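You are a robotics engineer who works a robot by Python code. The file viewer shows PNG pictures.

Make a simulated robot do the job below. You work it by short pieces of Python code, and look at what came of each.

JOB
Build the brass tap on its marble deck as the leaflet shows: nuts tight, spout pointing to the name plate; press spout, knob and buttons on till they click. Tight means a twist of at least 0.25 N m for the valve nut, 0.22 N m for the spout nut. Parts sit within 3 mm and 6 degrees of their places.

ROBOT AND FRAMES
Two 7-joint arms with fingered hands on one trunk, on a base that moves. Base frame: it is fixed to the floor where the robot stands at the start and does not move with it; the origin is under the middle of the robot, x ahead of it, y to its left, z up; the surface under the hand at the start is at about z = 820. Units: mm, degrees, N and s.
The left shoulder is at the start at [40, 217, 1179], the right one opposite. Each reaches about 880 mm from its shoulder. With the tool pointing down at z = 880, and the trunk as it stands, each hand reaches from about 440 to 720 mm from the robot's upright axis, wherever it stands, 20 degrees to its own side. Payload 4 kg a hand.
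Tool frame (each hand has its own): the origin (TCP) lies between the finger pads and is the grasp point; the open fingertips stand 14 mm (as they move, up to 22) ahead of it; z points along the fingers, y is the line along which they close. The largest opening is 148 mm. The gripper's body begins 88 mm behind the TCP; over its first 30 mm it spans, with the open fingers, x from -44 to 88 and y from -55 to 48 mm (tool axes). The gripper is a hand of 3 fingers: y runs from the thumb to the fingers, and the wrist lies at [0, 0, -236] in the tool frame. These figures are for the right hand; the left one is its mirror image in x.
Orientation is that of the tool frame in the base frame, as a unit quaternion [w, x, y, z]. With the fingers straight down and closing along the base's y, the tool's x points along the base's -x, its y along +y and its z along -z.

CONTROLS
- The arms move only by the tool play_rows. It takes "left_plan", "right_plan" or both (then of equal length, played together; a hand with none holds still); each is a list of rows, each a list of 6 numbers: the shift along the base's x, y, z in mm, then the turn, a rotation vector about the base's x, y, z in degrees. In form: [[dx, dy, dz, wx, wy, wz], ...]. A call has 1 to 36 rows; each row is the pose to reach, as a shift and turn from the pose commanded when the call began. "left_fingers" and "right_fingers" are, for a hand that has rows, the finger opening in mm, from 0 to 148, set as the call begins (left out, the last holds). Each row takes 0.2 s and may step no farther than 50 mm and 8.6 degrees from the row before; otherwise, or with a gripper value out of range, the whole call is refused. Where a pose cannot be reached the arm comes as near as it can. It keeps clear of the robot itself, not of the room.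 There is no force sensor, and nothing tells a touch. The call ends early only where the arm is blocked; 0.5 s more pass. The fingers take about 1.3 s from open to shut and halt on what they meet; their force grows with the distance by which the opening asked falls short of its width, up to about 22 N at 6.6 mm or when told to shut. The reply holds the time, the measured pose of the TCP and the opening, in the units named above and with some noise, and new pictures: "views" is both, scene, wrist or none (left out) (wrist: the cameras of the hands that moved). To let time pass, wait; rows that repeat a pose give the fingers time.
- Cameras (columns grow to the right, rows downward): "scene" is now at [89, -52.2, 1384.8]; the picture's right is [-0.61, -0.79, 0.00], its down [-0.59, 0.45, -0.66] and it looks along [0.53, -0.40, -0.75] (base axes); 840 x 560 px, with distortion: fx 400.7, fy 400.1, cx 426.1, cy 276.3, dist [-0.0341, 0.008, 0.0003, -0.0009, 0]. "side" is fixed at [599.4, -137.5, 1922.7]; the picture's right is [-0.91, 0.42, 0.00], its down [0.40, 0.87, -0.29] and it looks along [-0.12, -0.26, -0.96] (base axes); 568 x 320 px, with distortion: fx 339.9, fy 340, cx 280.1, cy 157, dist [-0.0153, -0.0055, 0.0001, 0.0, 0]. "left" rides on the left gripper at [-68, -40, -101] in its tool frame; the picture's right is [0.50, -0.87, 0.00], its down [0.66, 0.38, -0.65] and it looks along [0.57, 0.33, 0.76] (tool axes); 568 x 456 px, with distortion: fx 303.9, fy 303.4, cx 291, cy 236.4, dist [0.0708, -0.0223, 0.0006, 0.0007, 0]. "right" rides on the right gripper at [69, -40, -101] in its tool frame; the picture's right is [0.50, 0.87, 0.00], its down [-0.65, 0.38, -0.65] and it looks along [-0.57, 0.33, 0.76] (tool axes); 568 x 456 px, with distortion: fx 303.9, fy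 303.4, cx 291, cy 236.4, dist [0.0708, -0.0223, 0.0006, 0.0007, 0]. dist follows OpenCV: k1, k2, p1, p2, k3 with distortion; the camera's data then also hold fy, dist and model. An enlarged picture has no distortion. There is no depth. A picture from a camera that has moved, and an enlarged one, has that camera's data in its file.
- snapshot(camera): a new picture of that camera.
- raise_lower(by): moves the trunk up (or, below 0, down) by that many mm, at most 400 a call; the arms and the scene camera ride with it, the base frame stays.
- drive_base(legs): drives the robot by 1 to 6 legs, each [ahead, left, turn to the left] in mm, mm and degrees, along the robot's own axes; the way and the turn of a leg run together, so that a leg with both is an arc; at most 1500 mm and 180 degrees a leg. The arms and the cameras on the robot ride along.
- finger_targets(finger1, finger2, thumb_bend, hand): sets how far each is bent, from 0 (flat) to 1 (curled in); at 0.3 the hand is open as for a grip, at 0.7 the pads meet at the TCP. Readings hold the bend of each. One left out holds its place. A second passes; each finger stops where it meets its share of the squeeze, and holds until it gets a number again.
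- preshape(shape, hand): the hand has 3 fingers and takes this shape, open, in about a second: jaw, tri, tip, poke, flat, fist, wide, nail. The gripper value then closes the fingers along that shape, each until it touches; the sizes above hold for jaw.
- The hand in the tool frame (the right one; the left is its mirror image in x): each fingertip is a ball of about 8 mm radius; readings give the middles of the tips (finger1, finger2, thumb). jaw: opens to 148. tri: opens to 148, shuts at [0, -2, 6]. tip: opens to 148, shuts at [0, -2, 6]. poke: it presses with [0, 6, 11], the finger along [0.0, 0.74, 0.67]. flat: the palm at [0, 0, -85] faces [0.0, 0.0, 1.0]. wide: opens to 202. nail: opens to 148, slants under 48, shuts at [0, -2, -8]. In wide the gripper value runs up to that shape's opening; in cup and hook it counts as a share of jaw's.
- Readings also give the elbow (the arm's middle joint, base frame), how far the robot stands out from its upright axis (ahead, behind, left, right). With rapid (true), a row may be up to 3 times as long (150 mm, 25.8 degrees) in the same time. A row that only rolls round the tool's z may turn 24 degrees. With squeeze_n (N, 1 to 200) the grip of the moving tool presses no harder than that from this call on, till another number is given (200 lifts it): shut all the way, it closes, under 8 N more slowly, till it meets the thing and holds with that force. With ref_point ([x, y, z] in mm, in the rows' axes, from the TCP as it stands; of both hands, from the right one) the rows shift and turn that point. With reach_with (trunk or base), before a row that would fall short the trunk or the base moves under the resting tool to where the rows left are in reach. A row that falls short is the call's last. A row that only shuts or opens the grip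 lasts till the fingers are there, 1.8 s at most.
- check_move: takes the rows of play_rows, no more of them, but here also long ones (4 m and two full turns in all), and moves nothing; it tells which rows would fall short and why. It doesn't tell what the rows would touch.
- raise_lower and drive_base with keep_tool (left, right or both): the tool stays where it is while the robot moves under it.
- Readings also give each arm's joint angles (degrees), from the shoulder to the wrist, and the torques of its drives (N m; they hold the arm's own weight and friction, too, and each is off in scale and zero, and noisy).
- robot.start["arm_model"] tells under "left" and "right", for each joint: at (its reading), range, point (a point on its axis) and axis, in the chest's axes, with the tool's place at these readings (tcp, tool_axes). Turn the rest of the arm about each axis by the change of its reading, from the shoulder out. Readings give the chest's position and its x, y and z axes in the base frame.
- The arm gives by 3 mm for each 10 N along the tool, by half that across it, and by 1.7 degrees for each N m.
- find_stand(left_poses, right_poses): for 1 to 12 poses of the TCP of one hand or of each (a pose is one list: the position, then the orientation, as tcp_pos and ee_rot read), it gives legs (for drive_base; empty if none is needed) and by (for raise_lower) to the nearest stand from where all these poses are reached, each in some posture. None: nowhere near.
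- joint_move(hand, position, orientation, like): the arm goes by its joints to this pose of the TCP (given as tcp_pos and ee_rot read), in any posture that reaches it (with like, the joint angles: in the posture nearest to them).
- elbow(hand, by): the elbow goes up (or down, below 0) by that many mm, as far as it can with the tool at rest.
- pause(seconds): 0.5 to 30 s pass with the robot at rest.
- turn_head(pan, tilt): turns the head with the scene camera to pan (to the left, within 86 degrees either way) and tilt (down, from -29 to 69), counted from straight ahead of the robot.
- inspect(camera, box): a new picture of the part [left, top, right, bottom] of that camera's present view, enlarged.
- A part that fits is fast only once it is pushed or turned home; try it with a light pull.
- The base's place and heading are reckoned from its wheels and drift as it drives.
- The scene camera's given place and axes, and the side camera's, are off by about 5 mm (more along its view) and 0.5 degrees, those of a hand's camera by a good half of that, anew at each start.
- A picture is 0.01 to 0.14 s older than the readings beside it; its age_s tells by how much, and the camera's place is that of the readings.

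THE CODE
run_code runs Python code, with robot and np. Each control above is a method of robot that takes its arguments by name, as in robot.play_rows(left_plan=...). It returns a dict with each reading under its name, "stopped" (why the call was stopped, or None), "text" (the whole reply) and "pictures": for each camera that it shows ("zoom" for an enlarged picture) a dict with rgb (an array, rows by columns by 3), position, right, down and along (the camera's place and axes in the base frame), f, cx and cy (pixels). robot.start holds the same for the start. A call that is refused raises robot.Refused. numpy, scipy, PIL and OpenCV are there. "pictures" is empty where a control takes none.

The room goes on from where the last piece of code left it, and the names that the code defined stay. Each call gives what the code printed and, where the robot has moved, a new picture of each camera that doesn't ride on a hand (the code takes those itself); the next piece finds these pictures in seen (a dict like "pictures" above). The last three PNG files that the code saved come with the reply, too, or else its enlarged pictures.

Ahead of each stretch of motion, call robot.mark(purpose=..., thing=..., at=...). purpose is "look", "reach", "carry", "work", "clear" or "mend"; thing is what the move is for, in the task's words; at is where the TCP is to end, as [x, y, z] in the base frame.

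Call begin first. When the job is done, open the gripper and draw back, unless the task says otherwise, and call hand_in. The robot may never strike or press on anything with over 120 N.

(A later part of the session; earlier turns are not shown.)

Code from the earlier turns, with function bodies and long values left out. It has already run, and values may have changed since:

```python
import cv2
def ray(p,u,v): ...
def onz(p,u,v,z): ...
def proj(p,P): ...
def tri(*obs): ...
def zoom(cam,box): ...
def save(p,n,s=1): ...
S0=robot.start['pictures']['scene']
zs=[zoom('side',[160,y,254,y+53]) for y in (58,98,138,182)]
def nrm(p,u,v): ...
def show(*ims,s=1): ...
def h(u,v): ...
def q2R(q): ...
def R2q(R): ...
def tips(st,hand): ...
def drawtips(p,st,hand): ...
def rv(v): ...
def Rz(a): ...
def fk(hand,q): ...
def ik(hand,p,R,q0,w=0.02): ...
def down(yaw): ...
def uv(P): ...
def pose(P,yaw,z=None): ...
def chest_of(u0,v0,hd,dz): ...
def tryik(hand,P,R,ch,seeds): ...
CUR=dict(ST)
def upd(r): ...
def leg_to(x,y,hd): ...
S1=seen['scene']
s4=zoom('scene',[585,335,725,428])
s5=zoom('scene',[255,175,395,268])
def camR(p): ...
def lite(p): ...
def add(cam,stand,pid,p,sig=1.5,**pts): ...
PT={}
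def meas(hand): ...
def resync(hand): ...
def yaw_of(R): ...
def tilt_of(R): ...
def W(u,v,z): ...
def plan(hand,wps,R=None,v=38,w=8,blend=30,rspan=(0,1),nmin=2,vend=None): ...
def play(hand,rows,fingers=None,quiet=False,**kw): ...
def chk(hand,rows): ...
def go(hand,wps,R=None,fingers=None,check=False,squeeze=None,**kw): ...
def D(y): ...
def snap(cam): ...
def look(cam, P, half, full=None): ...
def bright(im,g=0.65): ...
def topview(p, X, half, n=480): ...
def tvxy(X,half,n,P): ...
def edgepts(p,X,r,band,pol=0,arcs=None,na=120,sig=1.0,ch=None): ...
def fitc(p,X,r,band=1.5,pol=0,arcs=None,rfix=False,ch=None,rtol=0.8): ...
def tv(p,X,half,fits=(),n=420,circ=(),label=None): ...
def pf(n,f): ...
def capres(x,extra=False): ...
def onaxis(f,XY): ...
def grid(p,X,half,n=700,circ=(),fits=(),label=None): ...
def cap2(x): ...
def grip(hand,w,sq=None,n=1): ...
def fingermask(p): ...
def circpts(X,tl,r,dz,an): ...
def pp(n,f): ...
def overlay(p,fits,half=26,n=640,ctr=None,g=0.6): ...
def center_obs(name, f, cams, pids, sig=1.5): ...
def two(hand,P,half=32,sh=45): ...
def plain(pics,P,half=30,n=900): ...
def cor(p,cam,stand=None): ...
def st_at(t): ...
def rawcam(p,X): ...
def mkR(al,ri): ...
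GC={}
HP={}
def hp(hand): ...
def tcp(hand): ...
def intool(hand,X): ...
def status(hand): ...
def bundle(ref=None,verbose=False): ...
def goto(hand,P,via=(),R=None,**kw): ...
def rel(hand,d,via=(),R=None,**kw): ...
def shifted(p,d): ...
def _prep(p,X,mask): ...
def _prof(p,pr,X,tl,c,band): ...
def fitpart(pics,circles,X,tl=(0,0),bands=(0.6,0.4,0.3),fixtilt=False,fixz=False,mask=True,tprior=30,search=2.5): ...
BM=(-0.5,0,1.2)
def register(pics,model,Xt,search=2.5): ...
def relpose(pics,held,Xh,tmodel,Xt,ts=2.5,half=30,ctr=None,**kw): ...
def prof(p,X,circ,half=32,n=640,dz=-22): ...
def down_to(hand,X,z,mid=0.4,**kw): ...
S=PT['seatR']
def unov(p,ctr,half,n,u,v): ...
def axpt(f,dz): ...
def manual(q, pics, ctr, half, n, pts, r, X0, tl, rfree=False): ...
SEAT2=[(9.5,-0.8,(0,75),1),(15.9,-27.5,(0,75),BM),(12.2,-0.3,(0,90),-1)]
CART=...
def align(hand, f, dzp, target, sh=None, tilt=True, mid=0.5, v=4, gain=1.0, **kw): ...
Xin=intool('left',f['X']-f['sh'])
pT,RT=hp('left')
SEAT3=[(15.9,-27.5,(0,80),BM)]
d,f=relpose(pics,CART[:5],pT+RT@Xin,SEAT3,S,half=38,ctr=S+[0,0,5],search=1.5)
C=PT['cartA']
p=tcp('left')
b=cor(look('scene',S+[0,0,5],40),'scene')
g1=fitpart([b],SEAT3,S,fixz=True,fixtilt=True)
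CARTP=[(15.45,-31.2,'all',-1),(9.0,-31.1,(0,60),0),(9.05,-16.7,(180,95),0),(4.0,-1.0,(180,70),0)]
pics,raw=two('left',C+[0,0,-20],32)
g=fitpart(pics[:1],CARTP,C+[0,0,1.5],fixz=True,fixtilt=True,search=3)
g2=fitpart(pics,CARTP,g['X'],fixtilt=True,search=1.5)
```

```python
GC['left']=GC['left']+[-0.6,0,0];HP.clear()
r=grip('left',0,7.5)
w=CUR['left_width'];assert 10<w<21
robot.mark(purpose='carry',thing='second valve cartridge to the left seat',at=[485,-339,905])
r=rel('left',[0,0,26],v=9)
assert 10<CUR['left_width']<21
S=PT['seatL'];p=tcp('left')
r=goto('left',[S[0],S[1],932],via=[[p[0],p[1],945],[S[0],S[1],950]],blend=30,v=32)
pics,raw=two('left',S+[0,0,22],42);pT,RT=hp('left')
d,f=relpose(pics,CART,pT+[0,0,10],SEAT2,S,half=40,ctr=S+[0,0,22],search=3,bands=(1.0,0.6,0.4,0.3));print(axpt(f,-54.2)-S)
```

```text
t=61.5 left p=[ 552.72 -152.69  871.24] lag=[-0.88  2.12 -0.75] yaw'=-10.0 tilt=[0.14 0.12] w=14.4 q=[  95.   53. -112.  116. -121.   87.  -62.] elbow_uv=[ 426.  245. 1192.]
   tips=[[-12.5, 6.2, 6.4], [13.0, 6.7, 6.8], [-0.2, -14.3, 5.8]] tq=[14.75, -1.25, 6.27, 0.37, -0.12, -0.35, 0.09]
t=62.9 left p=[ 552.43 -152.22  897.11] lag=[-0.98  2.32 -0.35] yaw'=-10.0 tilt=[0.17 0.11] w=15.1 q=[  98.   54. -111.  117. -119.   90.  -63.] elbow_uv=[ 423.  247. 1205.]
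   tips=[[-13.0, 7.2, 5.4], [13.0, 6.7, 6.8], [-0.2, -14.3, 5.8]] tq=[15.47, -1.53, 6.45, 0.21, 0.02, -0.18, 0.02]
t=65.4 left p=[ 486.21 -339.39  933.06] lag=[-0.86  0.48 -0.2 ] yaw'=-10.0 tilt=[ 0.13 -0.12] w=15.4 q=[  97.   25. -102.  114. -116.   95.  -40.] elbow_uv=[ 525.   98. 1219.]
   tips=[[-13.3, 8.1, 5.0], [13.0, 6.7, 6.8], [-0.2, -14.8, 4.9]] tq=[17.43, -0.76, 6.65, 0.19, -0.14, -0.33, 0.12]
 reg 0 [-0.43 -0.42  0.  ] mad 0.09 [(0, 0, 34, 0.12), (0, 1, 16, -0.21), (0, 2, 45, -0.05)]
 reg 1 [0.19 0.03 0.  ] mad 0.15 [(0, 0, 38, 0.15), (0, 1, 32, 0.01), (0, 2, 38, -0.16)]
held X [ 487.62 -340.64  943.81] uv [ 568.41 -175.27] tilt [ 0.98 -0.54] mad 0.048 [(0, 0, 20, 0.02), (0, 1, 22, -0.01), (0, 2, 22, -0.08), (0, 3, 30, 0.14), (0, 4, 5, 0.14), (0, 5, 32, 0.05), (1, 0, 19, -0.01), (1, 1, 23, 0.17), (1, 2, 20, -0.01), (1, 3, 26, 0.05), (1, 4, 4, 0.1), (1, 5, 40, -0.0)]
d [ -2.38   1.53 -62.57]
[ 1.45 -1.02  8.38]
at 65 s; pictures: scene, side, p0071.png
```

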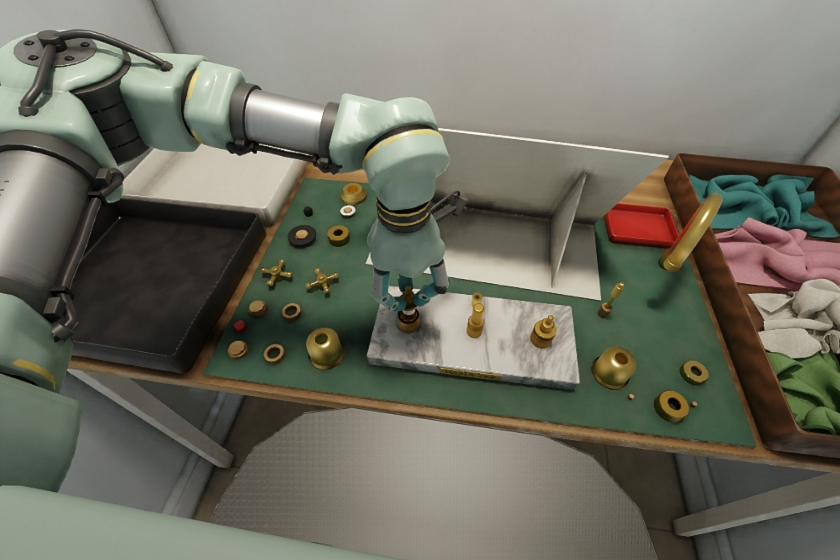

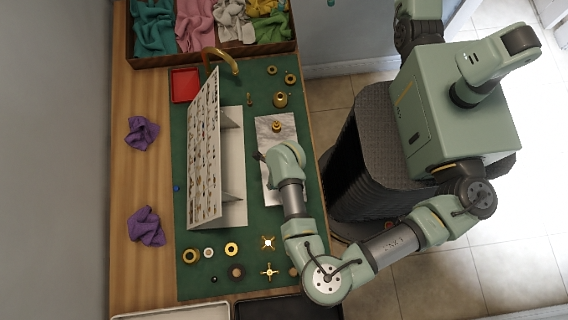

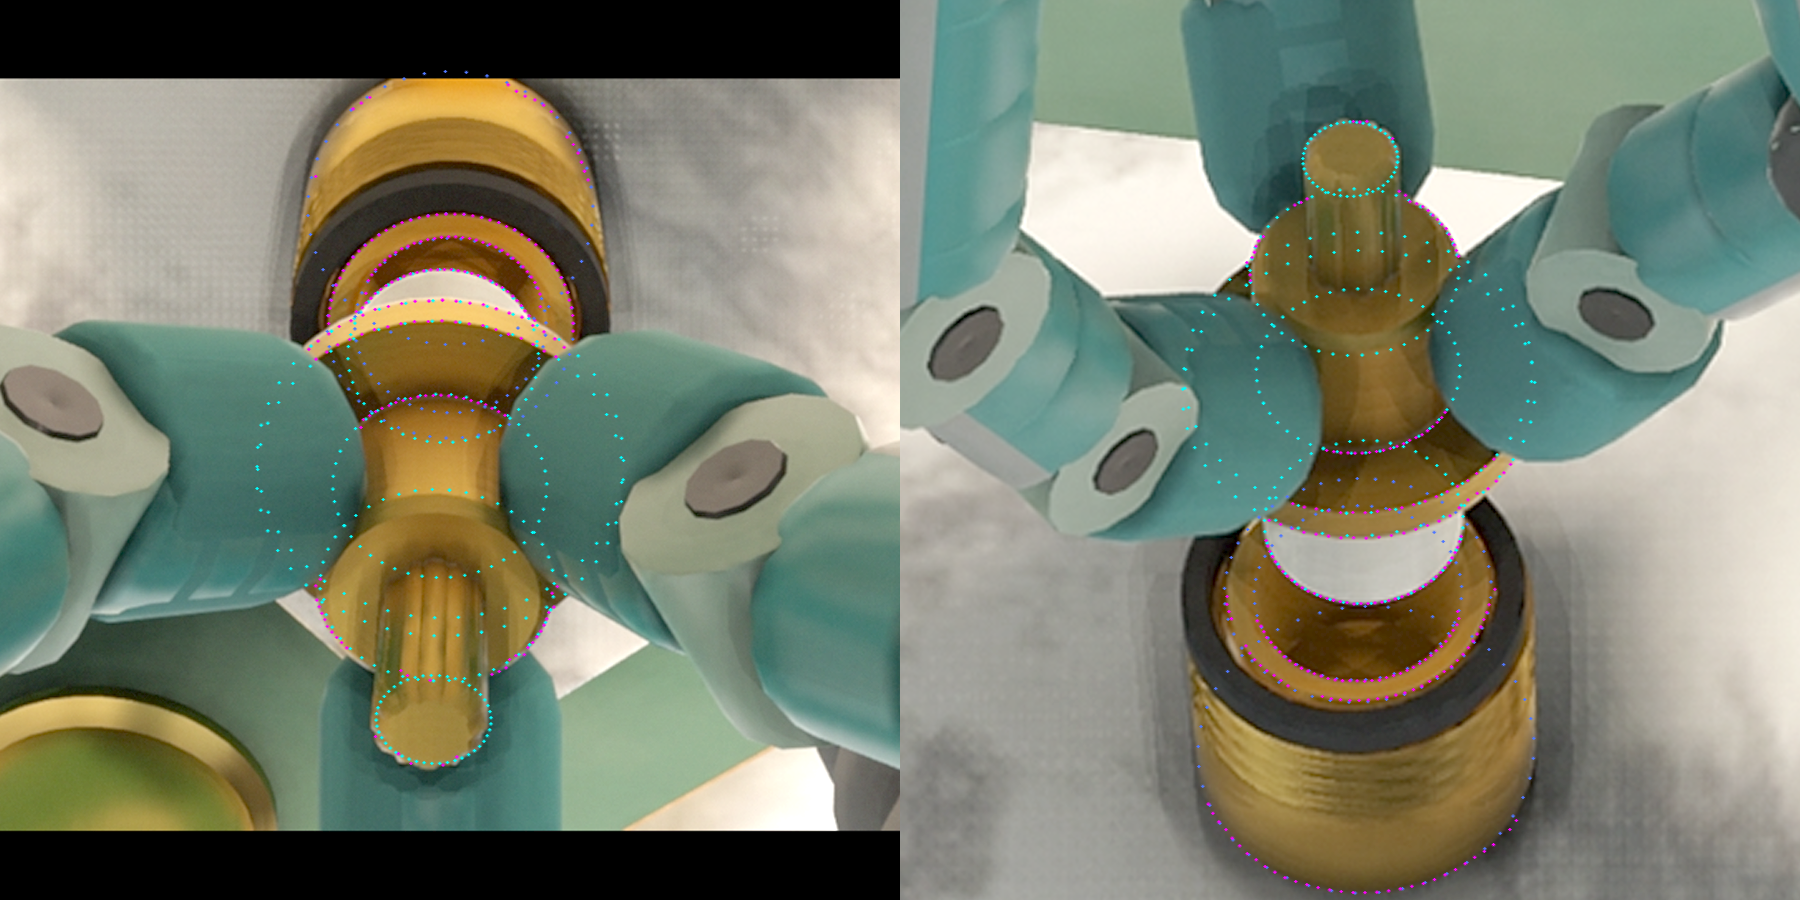

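```python
Xin=intool('left',f['X']-f['sh'])
r=align('left',f,-54.2,S+[0,0,2.5])
pics,raw=two('left',S+[0,0,20],42);pT,RT=hp('left')
d,f=relpose(pics,CART,pT+RT@Xin,SEAT2,S,half=38,ctr=S+[0,0,20],search=1.5);e=axpt(f,-54.2)-S;print(e)
if np.linalg.norm(e[:2])<1.2 and f['mad']<0.08:
    r=rel('left',[-e[0],-e[1],-e[2]-20.6],via=[[-e[0],-e[1],-1.0]],v=4.5,blend=1)
    pics,raw=two('left',S+[0,0,8],42);plain(pics,S+[0,0,5],half=36,n=700)
```

```text
align shift [-2.19  1.43 -5.9 ] turn [-0.54 -0.98  0.  ]
t=66.2 left p=[ 483.6  -336.8   928.26] lag=[-0.67  2.05  0.81] yaw'=-10.0 tilt=[ 0.88 -0.68] w=15.4 q=[  97.   26. -102.  115. -118.   94.  -39.] elbow_uv=[ 524.  103. 1217.]
   tips=[[-13.3, 8.1, 5.0], [13.0, 6.7, 6.8], [-0.2, -14.8, 4.9]] tq=[17.39, 0.08, 6.48, -0.2, -0.17, -0.38, 0.07]
 reg 0 [-1.6   0.77  0.  ] mad 0.07 [(0, 0, 30, 0.1), (0, 1, 26, -0.06), (0, 2, 44, -0.03)]
 reg 1 [-0.3   0.96  0.  ] mad 0.17 [(0, 0, 25, -0.11), (0, 1, 16, -0.08), (0, 2, 41, 0.07)]
held X [ 485.32 -339.4   939.07] uv [ 565.84 -174.79] tilt [-0.15  0.24] mad 0.075 [(0, 0, 16, -0.05), (0, 1, 17, -0.01), (0, 2, 20, -0.07), (0, 3, 21, 0.02), (0, 4, 2, 0.15), (0, 5, 33, -0.13), (1, 0, 19, -0.07), (1, 1, 20, 0.1), (1, 2, 19, 0.05), (1, 3, 26, -0.01), (1, 4, 7, 0.12), (1, 5, 40, -0.0)]
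d [ -0.08   0.29 -57.83]
[ 0.22 -0.52  3.63]
t=68.2 left p=[ 484.19 -337.62  905.7 ] lag=[-0.04  0.63  2.54] yaw'=-10.0 tilt=[ 1.04 -0.81] w=15.8 q=[  94.   25. -103.  115. -120.   93.  -38.] elbow_uv=[ 527.   96. 1200.]
   tips=[[-11.8, 6.8, 5.3], [13.1, 8.0, 5.2], [0.6, -13.5, 4.9]] tq=[15.51, -0.89, 5.11, 0.16, -0.14, -0.34, 0.07]
at 68 s; pictures: scene, side, p0072.png, p0073.png
```

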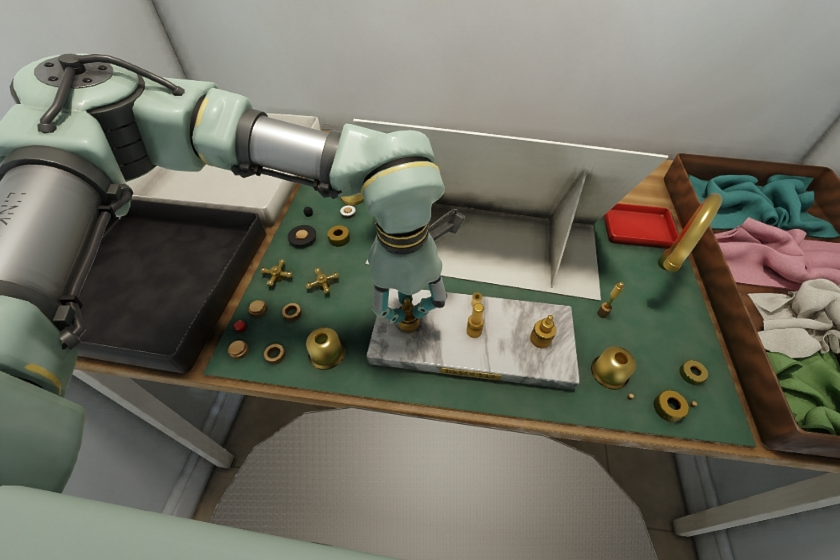

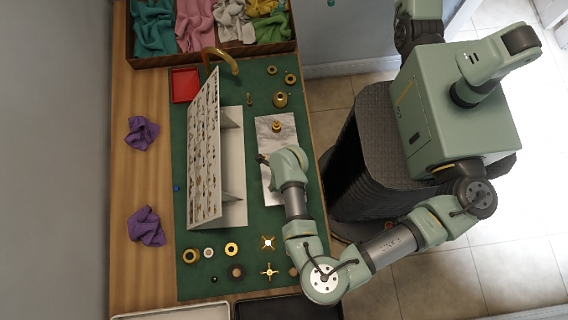

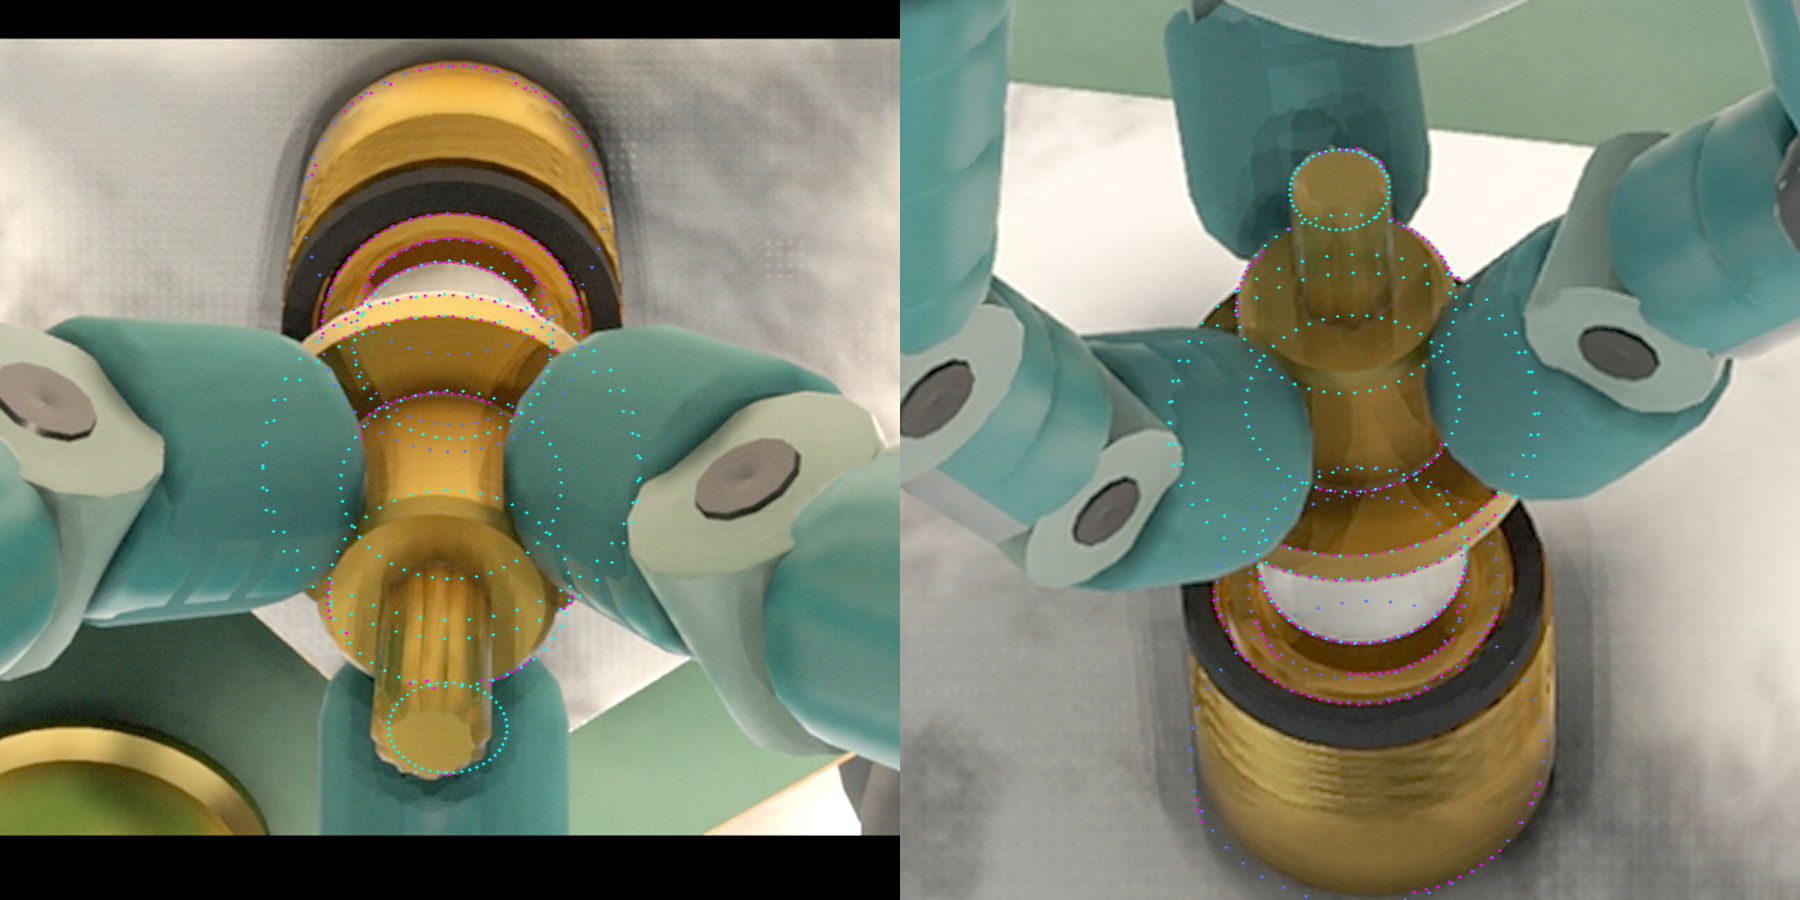

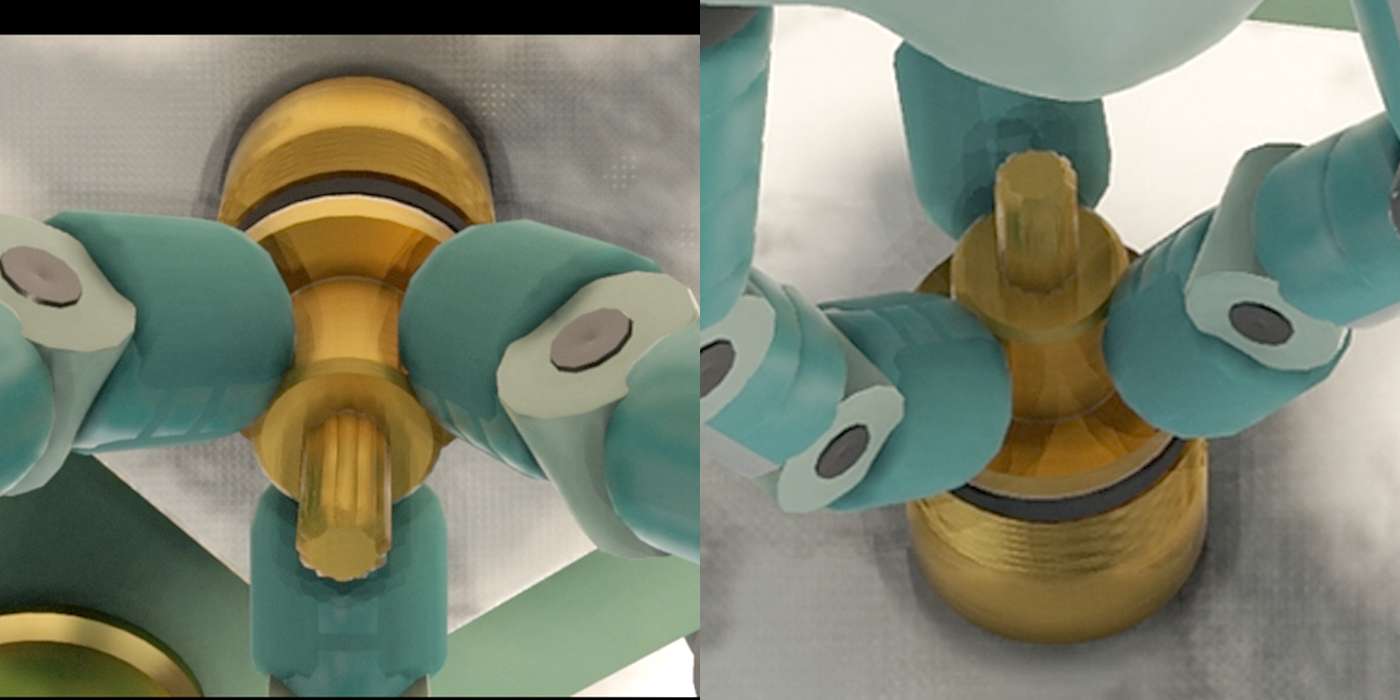

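```python
a=look('scene',W(745,-67,1085),60);ca=cor(a,'scene');b=zoom('side',[190,190,284,243]);cb=cor(b,'side')
cS=cor(S1,'scene');cS0=cor(S0,'scene',0)
print(uv(tri((cor(zs[3],'side'),372,206),(cS0,317,117))[0]), uv(tri((cor(zs[3],'side'),372,206),(cS,354,118))[0]),uv(tri((cor(zs[0],'side'),352,45),(cS,668,154))[0]))
print(uv(onz(cor(zs[3],'side'),163,288,828)),uv(onz(cor(zs[1],'side'),168,62,828)))
pT,RT=hp('left');Wc=pT+[0,0,236]
w=cor(zoom('side',[240,110,400,290]),'side');im=topview(w,Wc,100,700)
for r_ in (40,50,60): cv2.circle(im,(350,350),int(r_*3.5),(255,0,0),1)
w2=cor(look('scene',Wc,130),'scene');im2=overlay(w2,[dict(X=Wc,tl=np.zeros(2),circles=[(50,0),(50,-50),(50,-130)])],ctr=Wc-[0,0,40],half=110,n=700)
show(np.hstack([im,im2]))
N=PT['nutL'];print(N,uv(N))
show(np.hstack([prof(cor(s5,'scene'),N,[(9.5,0),(20,0),(21,-1),(21,-17.5)],half=28,n=700,dz=-8),prof(cor(s4,'scene'),PT['nutR'],[(9.5,0),(20,0),(21,-1),(21,-17.5)],half=32,n=700,dz=-8)]))
```

```text
[ 736.68  -74.56 1092.46] [ 737.49  -74.66 1091.72] [ 713.62 -491.55 1093.07]
[889.28 -82.48 828.  ] [ 866.45 -503.75  828.  ]
[ 714.9  -235.45  844.2 ] [752.65  -5.64 844.2 ]
at 68 s; pictures: p0074.png, p0075.png
```

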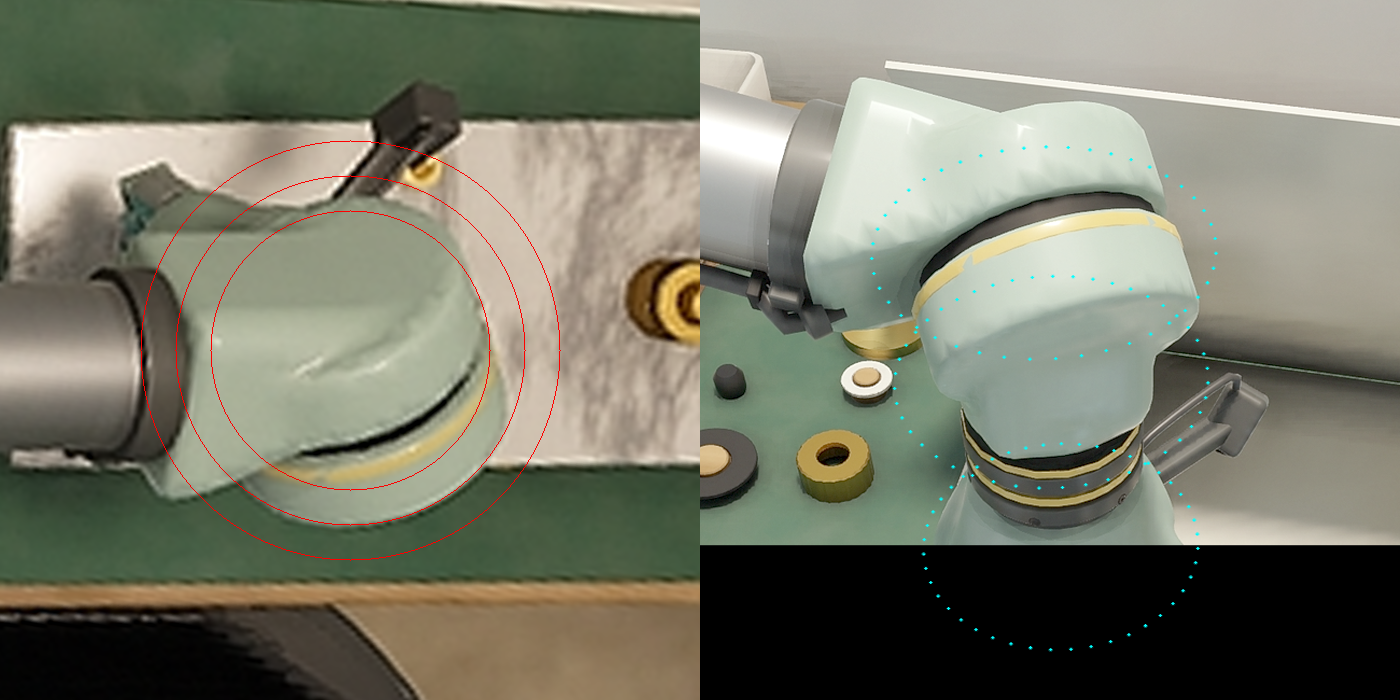

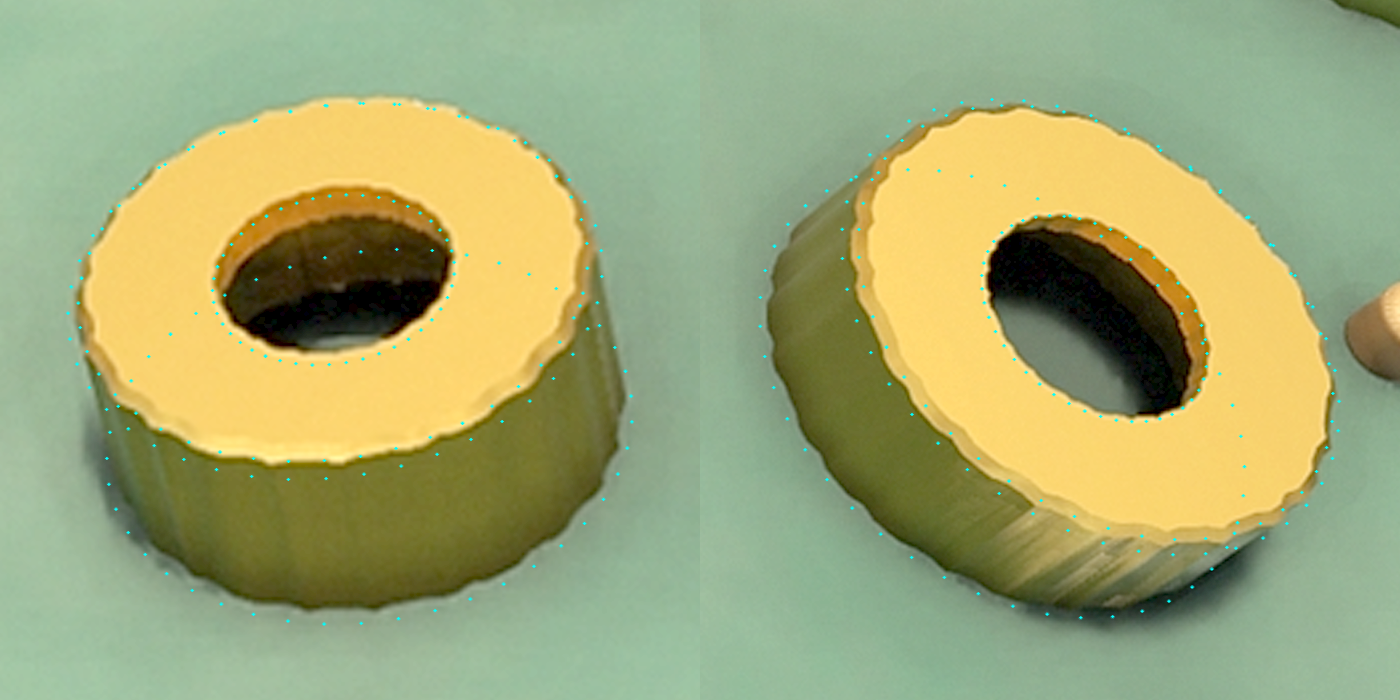

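```python
robot.mark(purpose='clear',thing='second valve cartridge',at=[485,-339,950])
grip('left',34)
robot.mark(purpose='reach',thing='left valve nut',at=[float(N[0]),float(N[1]),848])
p=tcp('left')
kw=dict(via=[[p[0],p[1],950],W(590,-20,945),W(690,8,915)],R=D(101),blend=40,rspan=(0.06,0.78),w=8.4)
r=goto('left',W(752.5,-3,876),check=True,**kw)
r=goto('left',W(752.5,-3,876),fingers=56,**kw)
pics,raw=two('left',N,36)
NUT=[(9.45,0,'all',1),(20.4,-0.6,(180,90),(-1.3,0.5,0.3)),(19.7,0,(0,80),-1)]
g=fitpart(pics[:1],NUT,N,fixz=True,fixtilt=True,search=3);pp('nut',g);print(intool('left',g['X']))
g2=fitpart(pics,NUT,g['X'],fixtilt=True,search=1.5);pp('both',g2);print(intool('left',g2['X']))
show(np.hstack([overlay(p,[g],half=34,n=700) for p in pics]))
```

```text
t=69.5 left p=[ 483.59 -337.8   902.84] lag=[-0.34 -0.47  2.04] yaw'=-10.0 tilt=[ 1.02 -0.69] w=35.2 q=[  94.   25. -103.  115. -120.   93.  -38.] elbow_uv=[ 525.   98. 1202.]
   tips=[[-20.6, 12.4, 4.9], [22.0, 13.3, 5.6], [0.2, -25.2, 6.8]] tq=[17.11, 0.0, 6.37, 0.33, -0.09, -0.32, 0.04]
21 every row is in reach
left fingertips at the last pose, as now bent (base frame): [[707.0, -211.0, 870.0], [701.0, -253.0, 869.0], [741.0, -236.0, 869.0]]
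t=74.2 left p=[ 715.42 -232.25  875.93] lag=[1.79 1.03 0.81] yaw'=100.9 tilt=[0.27 0.4 ] w=56.5 q=[  86.   32.  -95.   67. -121.   98.   17.] elbow_uv=[ 510.  134. 1153.]
   tips=[[-31.1, 17.4, 6.3], [31.2, 17.5, 5.4], [0.4, -36.6, 5.9]] tq=[20.59, -0.04, 6.3, 0.44, -0.13, -0.34, 0.11]
nut X [ 714.02 -235.74  844.2 ] uv [751.9   -6.18] tilt [0. 0.] mad 0.093 [(0, 0, 90, -0.05), (0, 1, 30, -0.19), (0, 2, 8, 0.26)]
[ 3.86  1.09 31.7 ]
both X [ 714.17 -235.48  844.6 ] uv [751.97  -5.89] tilt [0. 0.] mad 0.122 [(0, 0, 90, -0.07), (0, 1, 27, -0.18), (0, 2, 9, 0.24), (1, 0, 21, 0.0), (1, 1, 18, 0.13), (1, 2, 30, 0.08)]
[ 3.59  0.98 31.3 ]
at 74 s; pictures: scene, side, p0076.png
```

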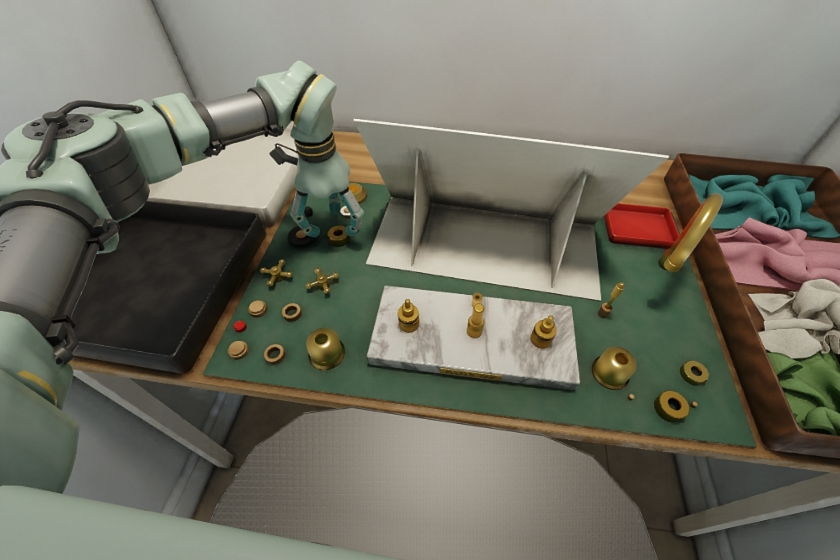

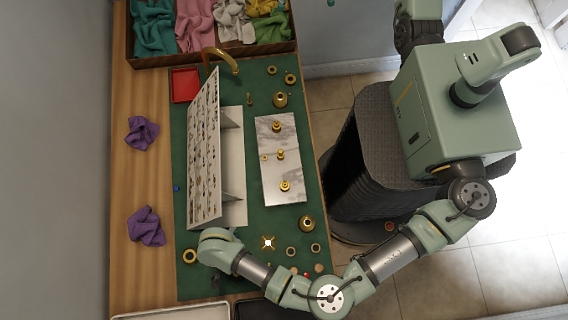

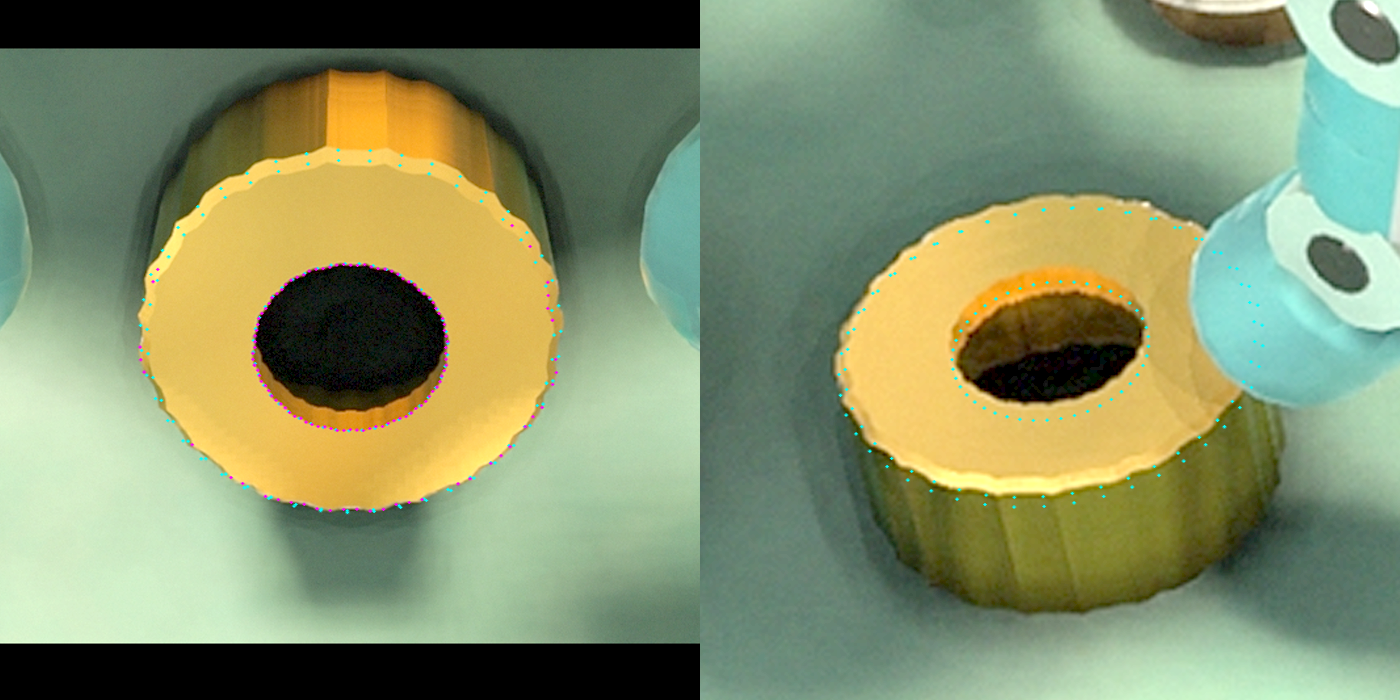

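```python
NUT=[(9.4,0,'all',1),(20.25,-0.6,(180,90),(-1.3,0.5,0.3))]
g=fitpart(pics[:1],NUT,N+[0,0,0.8],fixz=True,fixtilt=True,search=3);pp('nut',g)
add('left',1,'l12',raw[0],1.5,nutL=proj(pics[0],g['X']))
r=down_to('left',g['X'],848,v=9,fingers=52)
pics,raw=two('left',N,36)
g=fitpart(pics[:1],NUT,N+[0,0,0.8],fixz=True,fixtilt=True,search=3);e=intool('left',g['X']);print(e)
if np.linalg.norm(e[:2])<2:
    r=grip('left',0,12)
    pics,raw=two('left',N,36)
    g=fitpart(pics[:1],NUT,N+[0,0,0.8],fixz=True,search=3);pp('nut',g);print(intool('left',g['X']))
show(np.hstack([overlay(p,[g],half=34,n=700) for p in pics]))
```

```text
nut X [ 714.32 -235.35  845.  ] uv [752.07  -5.71] tilt [0. 0.] mad 0.100 [(0, 0, 90, -0.05), (0, 1, 30, -0.17)]
shift [ -1.1   -3.09 -27.93]
t=75.6 left p=[ 714.53 -235.27  846.89] lag=[-0.71  1.22  0.44] yaw'=100.9 tilt=[0.22 0.38] w=50.8 q=[  82.   31.  -94.   65. -122.   95.   18.] elbow_uv=[ 510.  127. 1135.]
   tips=[[-30.5, 16.8, 6.1], [29.2, 17.1, 5.8], [0.1, -33.8, 5.5]] tq=[20.39, -0.05, 6.02, 0.23, -0.06, -0.34, 0.02]
[0.28 0.45 1.89]
t=77.4 left p=[ 714.81 -234.93  849.28] lag=[1.49 0.62 2.04] yaw'=100.9 tilt=[0.26 0.36] w=36.3 q=[  83.   31.  -94.   66. -122.   96.   18.] elbow_uv=[ 510.  128. 1138.]
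   tips=[[-23.0, 12.7, 6.5], [21.9, 12.7, 5.8], [-0.2, -25.0, 5.3]] tq=[21.83, 0.93, 5.89, 0.43, -0.03, -0.18, 0.01]
nut X [ 714.15 -234.73  845.  ] uv [751.72  -5.18] tilt [0.42 1.94] mad 0.135 [(0, 0, 70, 0.11), (0, 1, 35, -0.01)]
[-0.09  0.69  4.28]
at 77 s; pictures: scene, side, p0077.png
```

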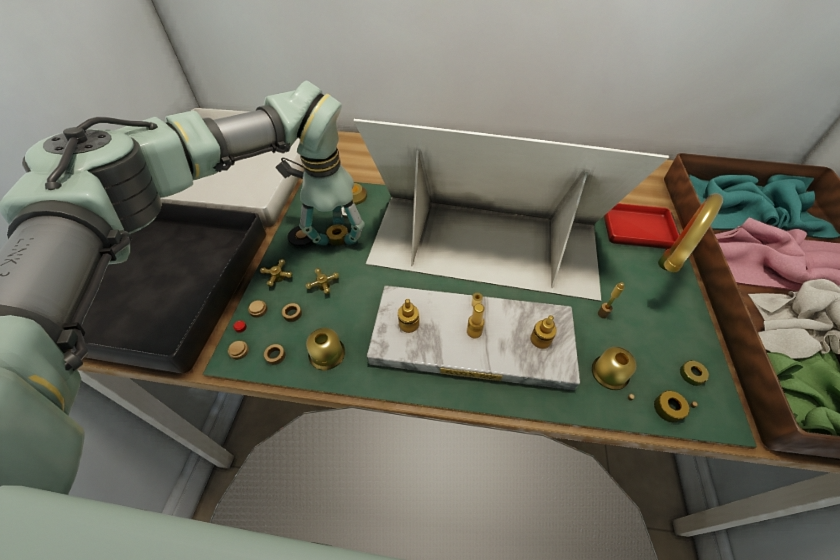

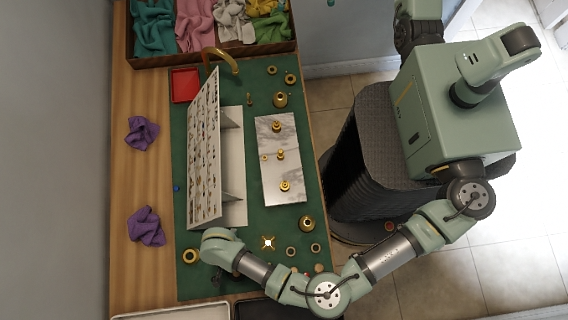

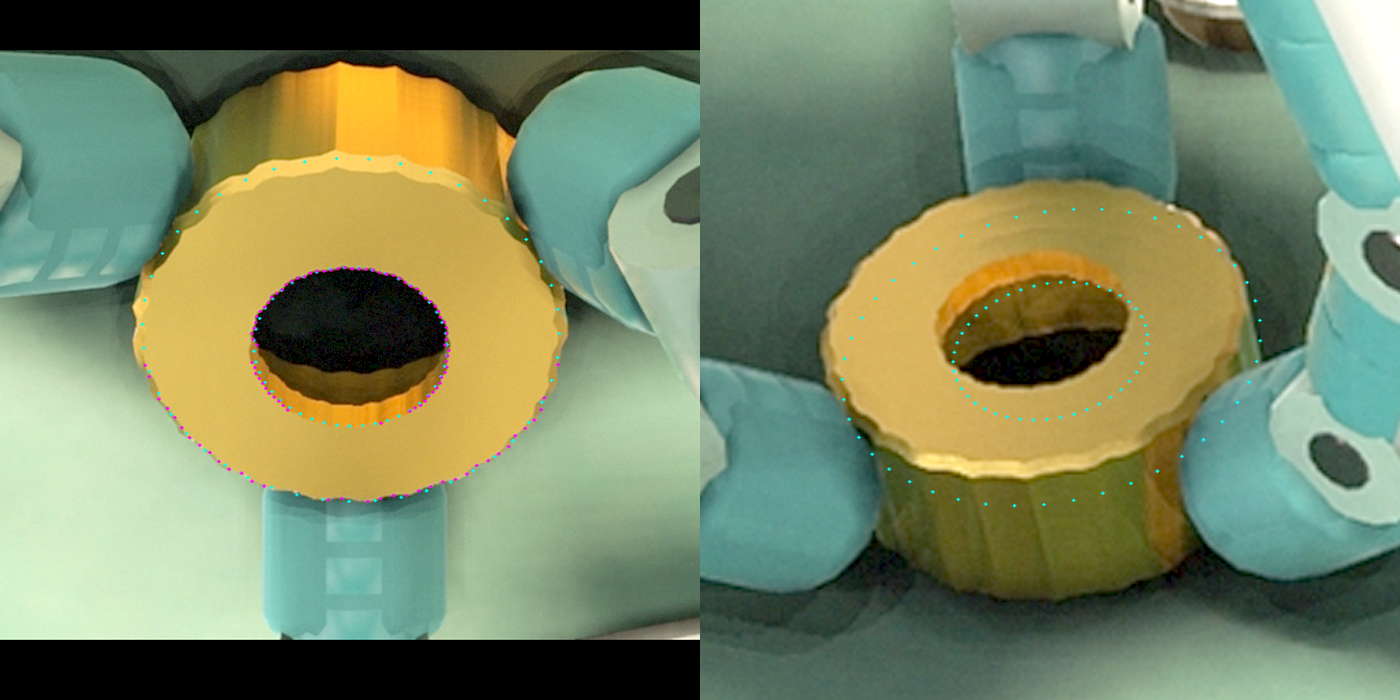

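```python
S=PT['seatL'];p=tcp('left')
robot.mark(purpose='carry',thing='left valve nut to the left seat',at=[485,-339,893])
r=goto('left',[S[0],S[1],946],via=[p+[0,0,36],W(650,0,915),W(580,-90,955),[S[0],S[1],957]],blend=30,v=34)
pics,raw=two('left',S+[0,0,38],44);pT,RT=hp('left')
VALVE=[(15.9,-27.5,(0,80),BM),(15.45,3.05,(0,80),-1),(15.8,-2.9,(0,70),1)]
d,f=relpose(pics,NUT,pT+[0,0,-3.5],VALVE,S,half=48,ctr=S+[0,0,30],search=3,bands=(0.8,0.6,0.4,0.3))
```

```text
t=80.4 left p=[ 482.63 -339.59  945.08] lag=[-1.2   1.77  0.23] yaw'=100.8 tilt=[-0.1   0.19] w=36.1 q=[  89.   26.  -89.  114. -126.  111.   64.] elbow_uv=[ 522.  103. 1178.]
   tips=[[-22.3, 13.0, 4.9], [22.9, 12.9, 5.7], [-0.2, -25.0, 5.3]] tq=[17.28, 0.28, 6.62, 0.67, -0.12, -0.31, 0.12]
 reg 0 [-0.68  1.74  0.  ] mad 0.03 [(0, 0, 9, 0.12), (0, 1, 40, -0.02), (0, 2, 10, -0.13)]
 reg 1 [-1.18  0.69  0.  ] mad 0.04 [(0, 0, 8, 0.3), (0, 1, 40, 0.01), (0, 2, 12, -0.1)]
held X [ 484.99 -339.76  941.93] uv [ 565.64 -175.24] tilt [ 3.05 -6.24] mad 0.073 [(0, 0, 39, -0.02), (0, 1, 9, 0.12), (1, 0, 34, 0.05), (1, 1, 9, -0.03)]
d [  0.25   0.65 -60.69]
at 80 s; pictures: scene, side, p0078.png
```

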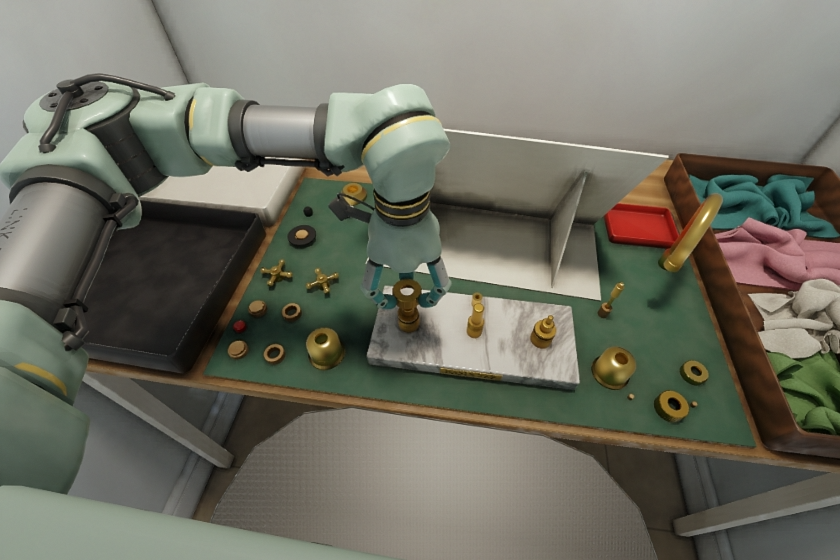

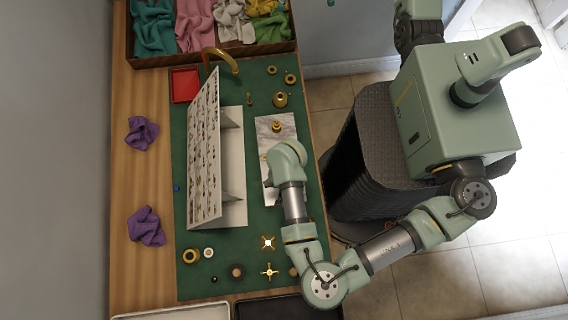

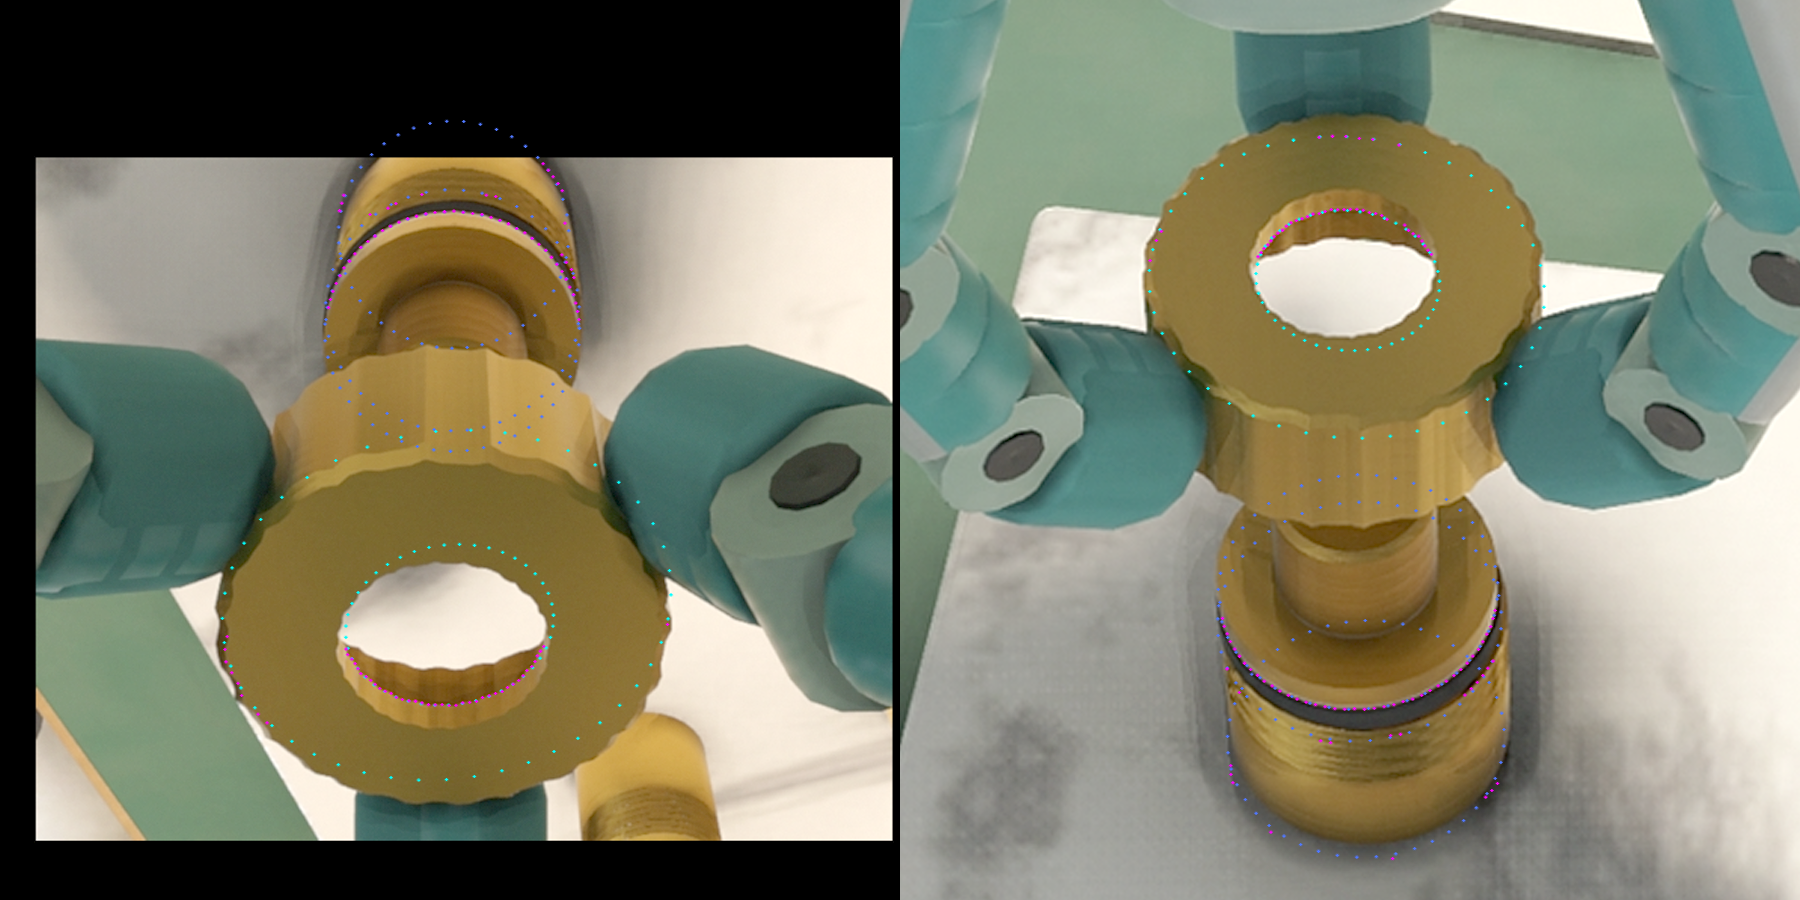

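```python
VALVE=[(15.9,-27.5,(0,80),BM),(15.55,0,(0,80),-1),(15.8,-2.9,(0,70),1),(15.4,3.05,(0,70),0),(9.0,3.1,(0,60),0)]
NUT=[(9.4,0,'near',0),(20.4,-0.7,'far',0),(9.4,0,'far',0),(9.4,-3,(180,70),0),(20.5,-17.3,(0,40),0)]
d,f=relpose(pics,NUT,pT+[0,0,-1.0],VALVE,S,half=48,ctr=S+[0,0,30],search=2,bands=(0.6,0.5,0.4));print(intool('left',f['X']-f['sh']))
```

```text
reg 0 [-1.45  0.8   0.  ] mad 0.12 [(0, 0, 14, -0.09), (0, 1, 40, 0.02), (0, 2, 31, 0.03), (0, 3, 28, -0.35), (0, 4, 17, -0.25)]
 reg 1 [0.93 0.47 0.  ] mad 0.21 [(0, 0, 30, 0.15), (0, 1, 40, 0.05), (0, 2, 14, 0.29), (0, 3, 30, -0.33), (0, 4, 30, -0.21)]
held X [ 484.31 -339.45  942.9 ] uv [ 564.9  -175.15] tilt [ 0.61 -1.05] mad 0.120 [(0, 0, 43, -0.06), (0, 1, 36, -0.03), (0, 2, 42, 0.23), (0, 3, 35, -0.02), (0, 4, 18, 0.15), (1, 0, 43, 0.01), (1, 1, 38, -0.18), (1, 2, 37, 0.12), (1, 3, 28, -0.05), (1, 4, 20, 0.15)]
d [  0.93   0.34 -61.66]
[-0.95 -0.13  2.19]
at 80 s; pictures: p0079.png
```

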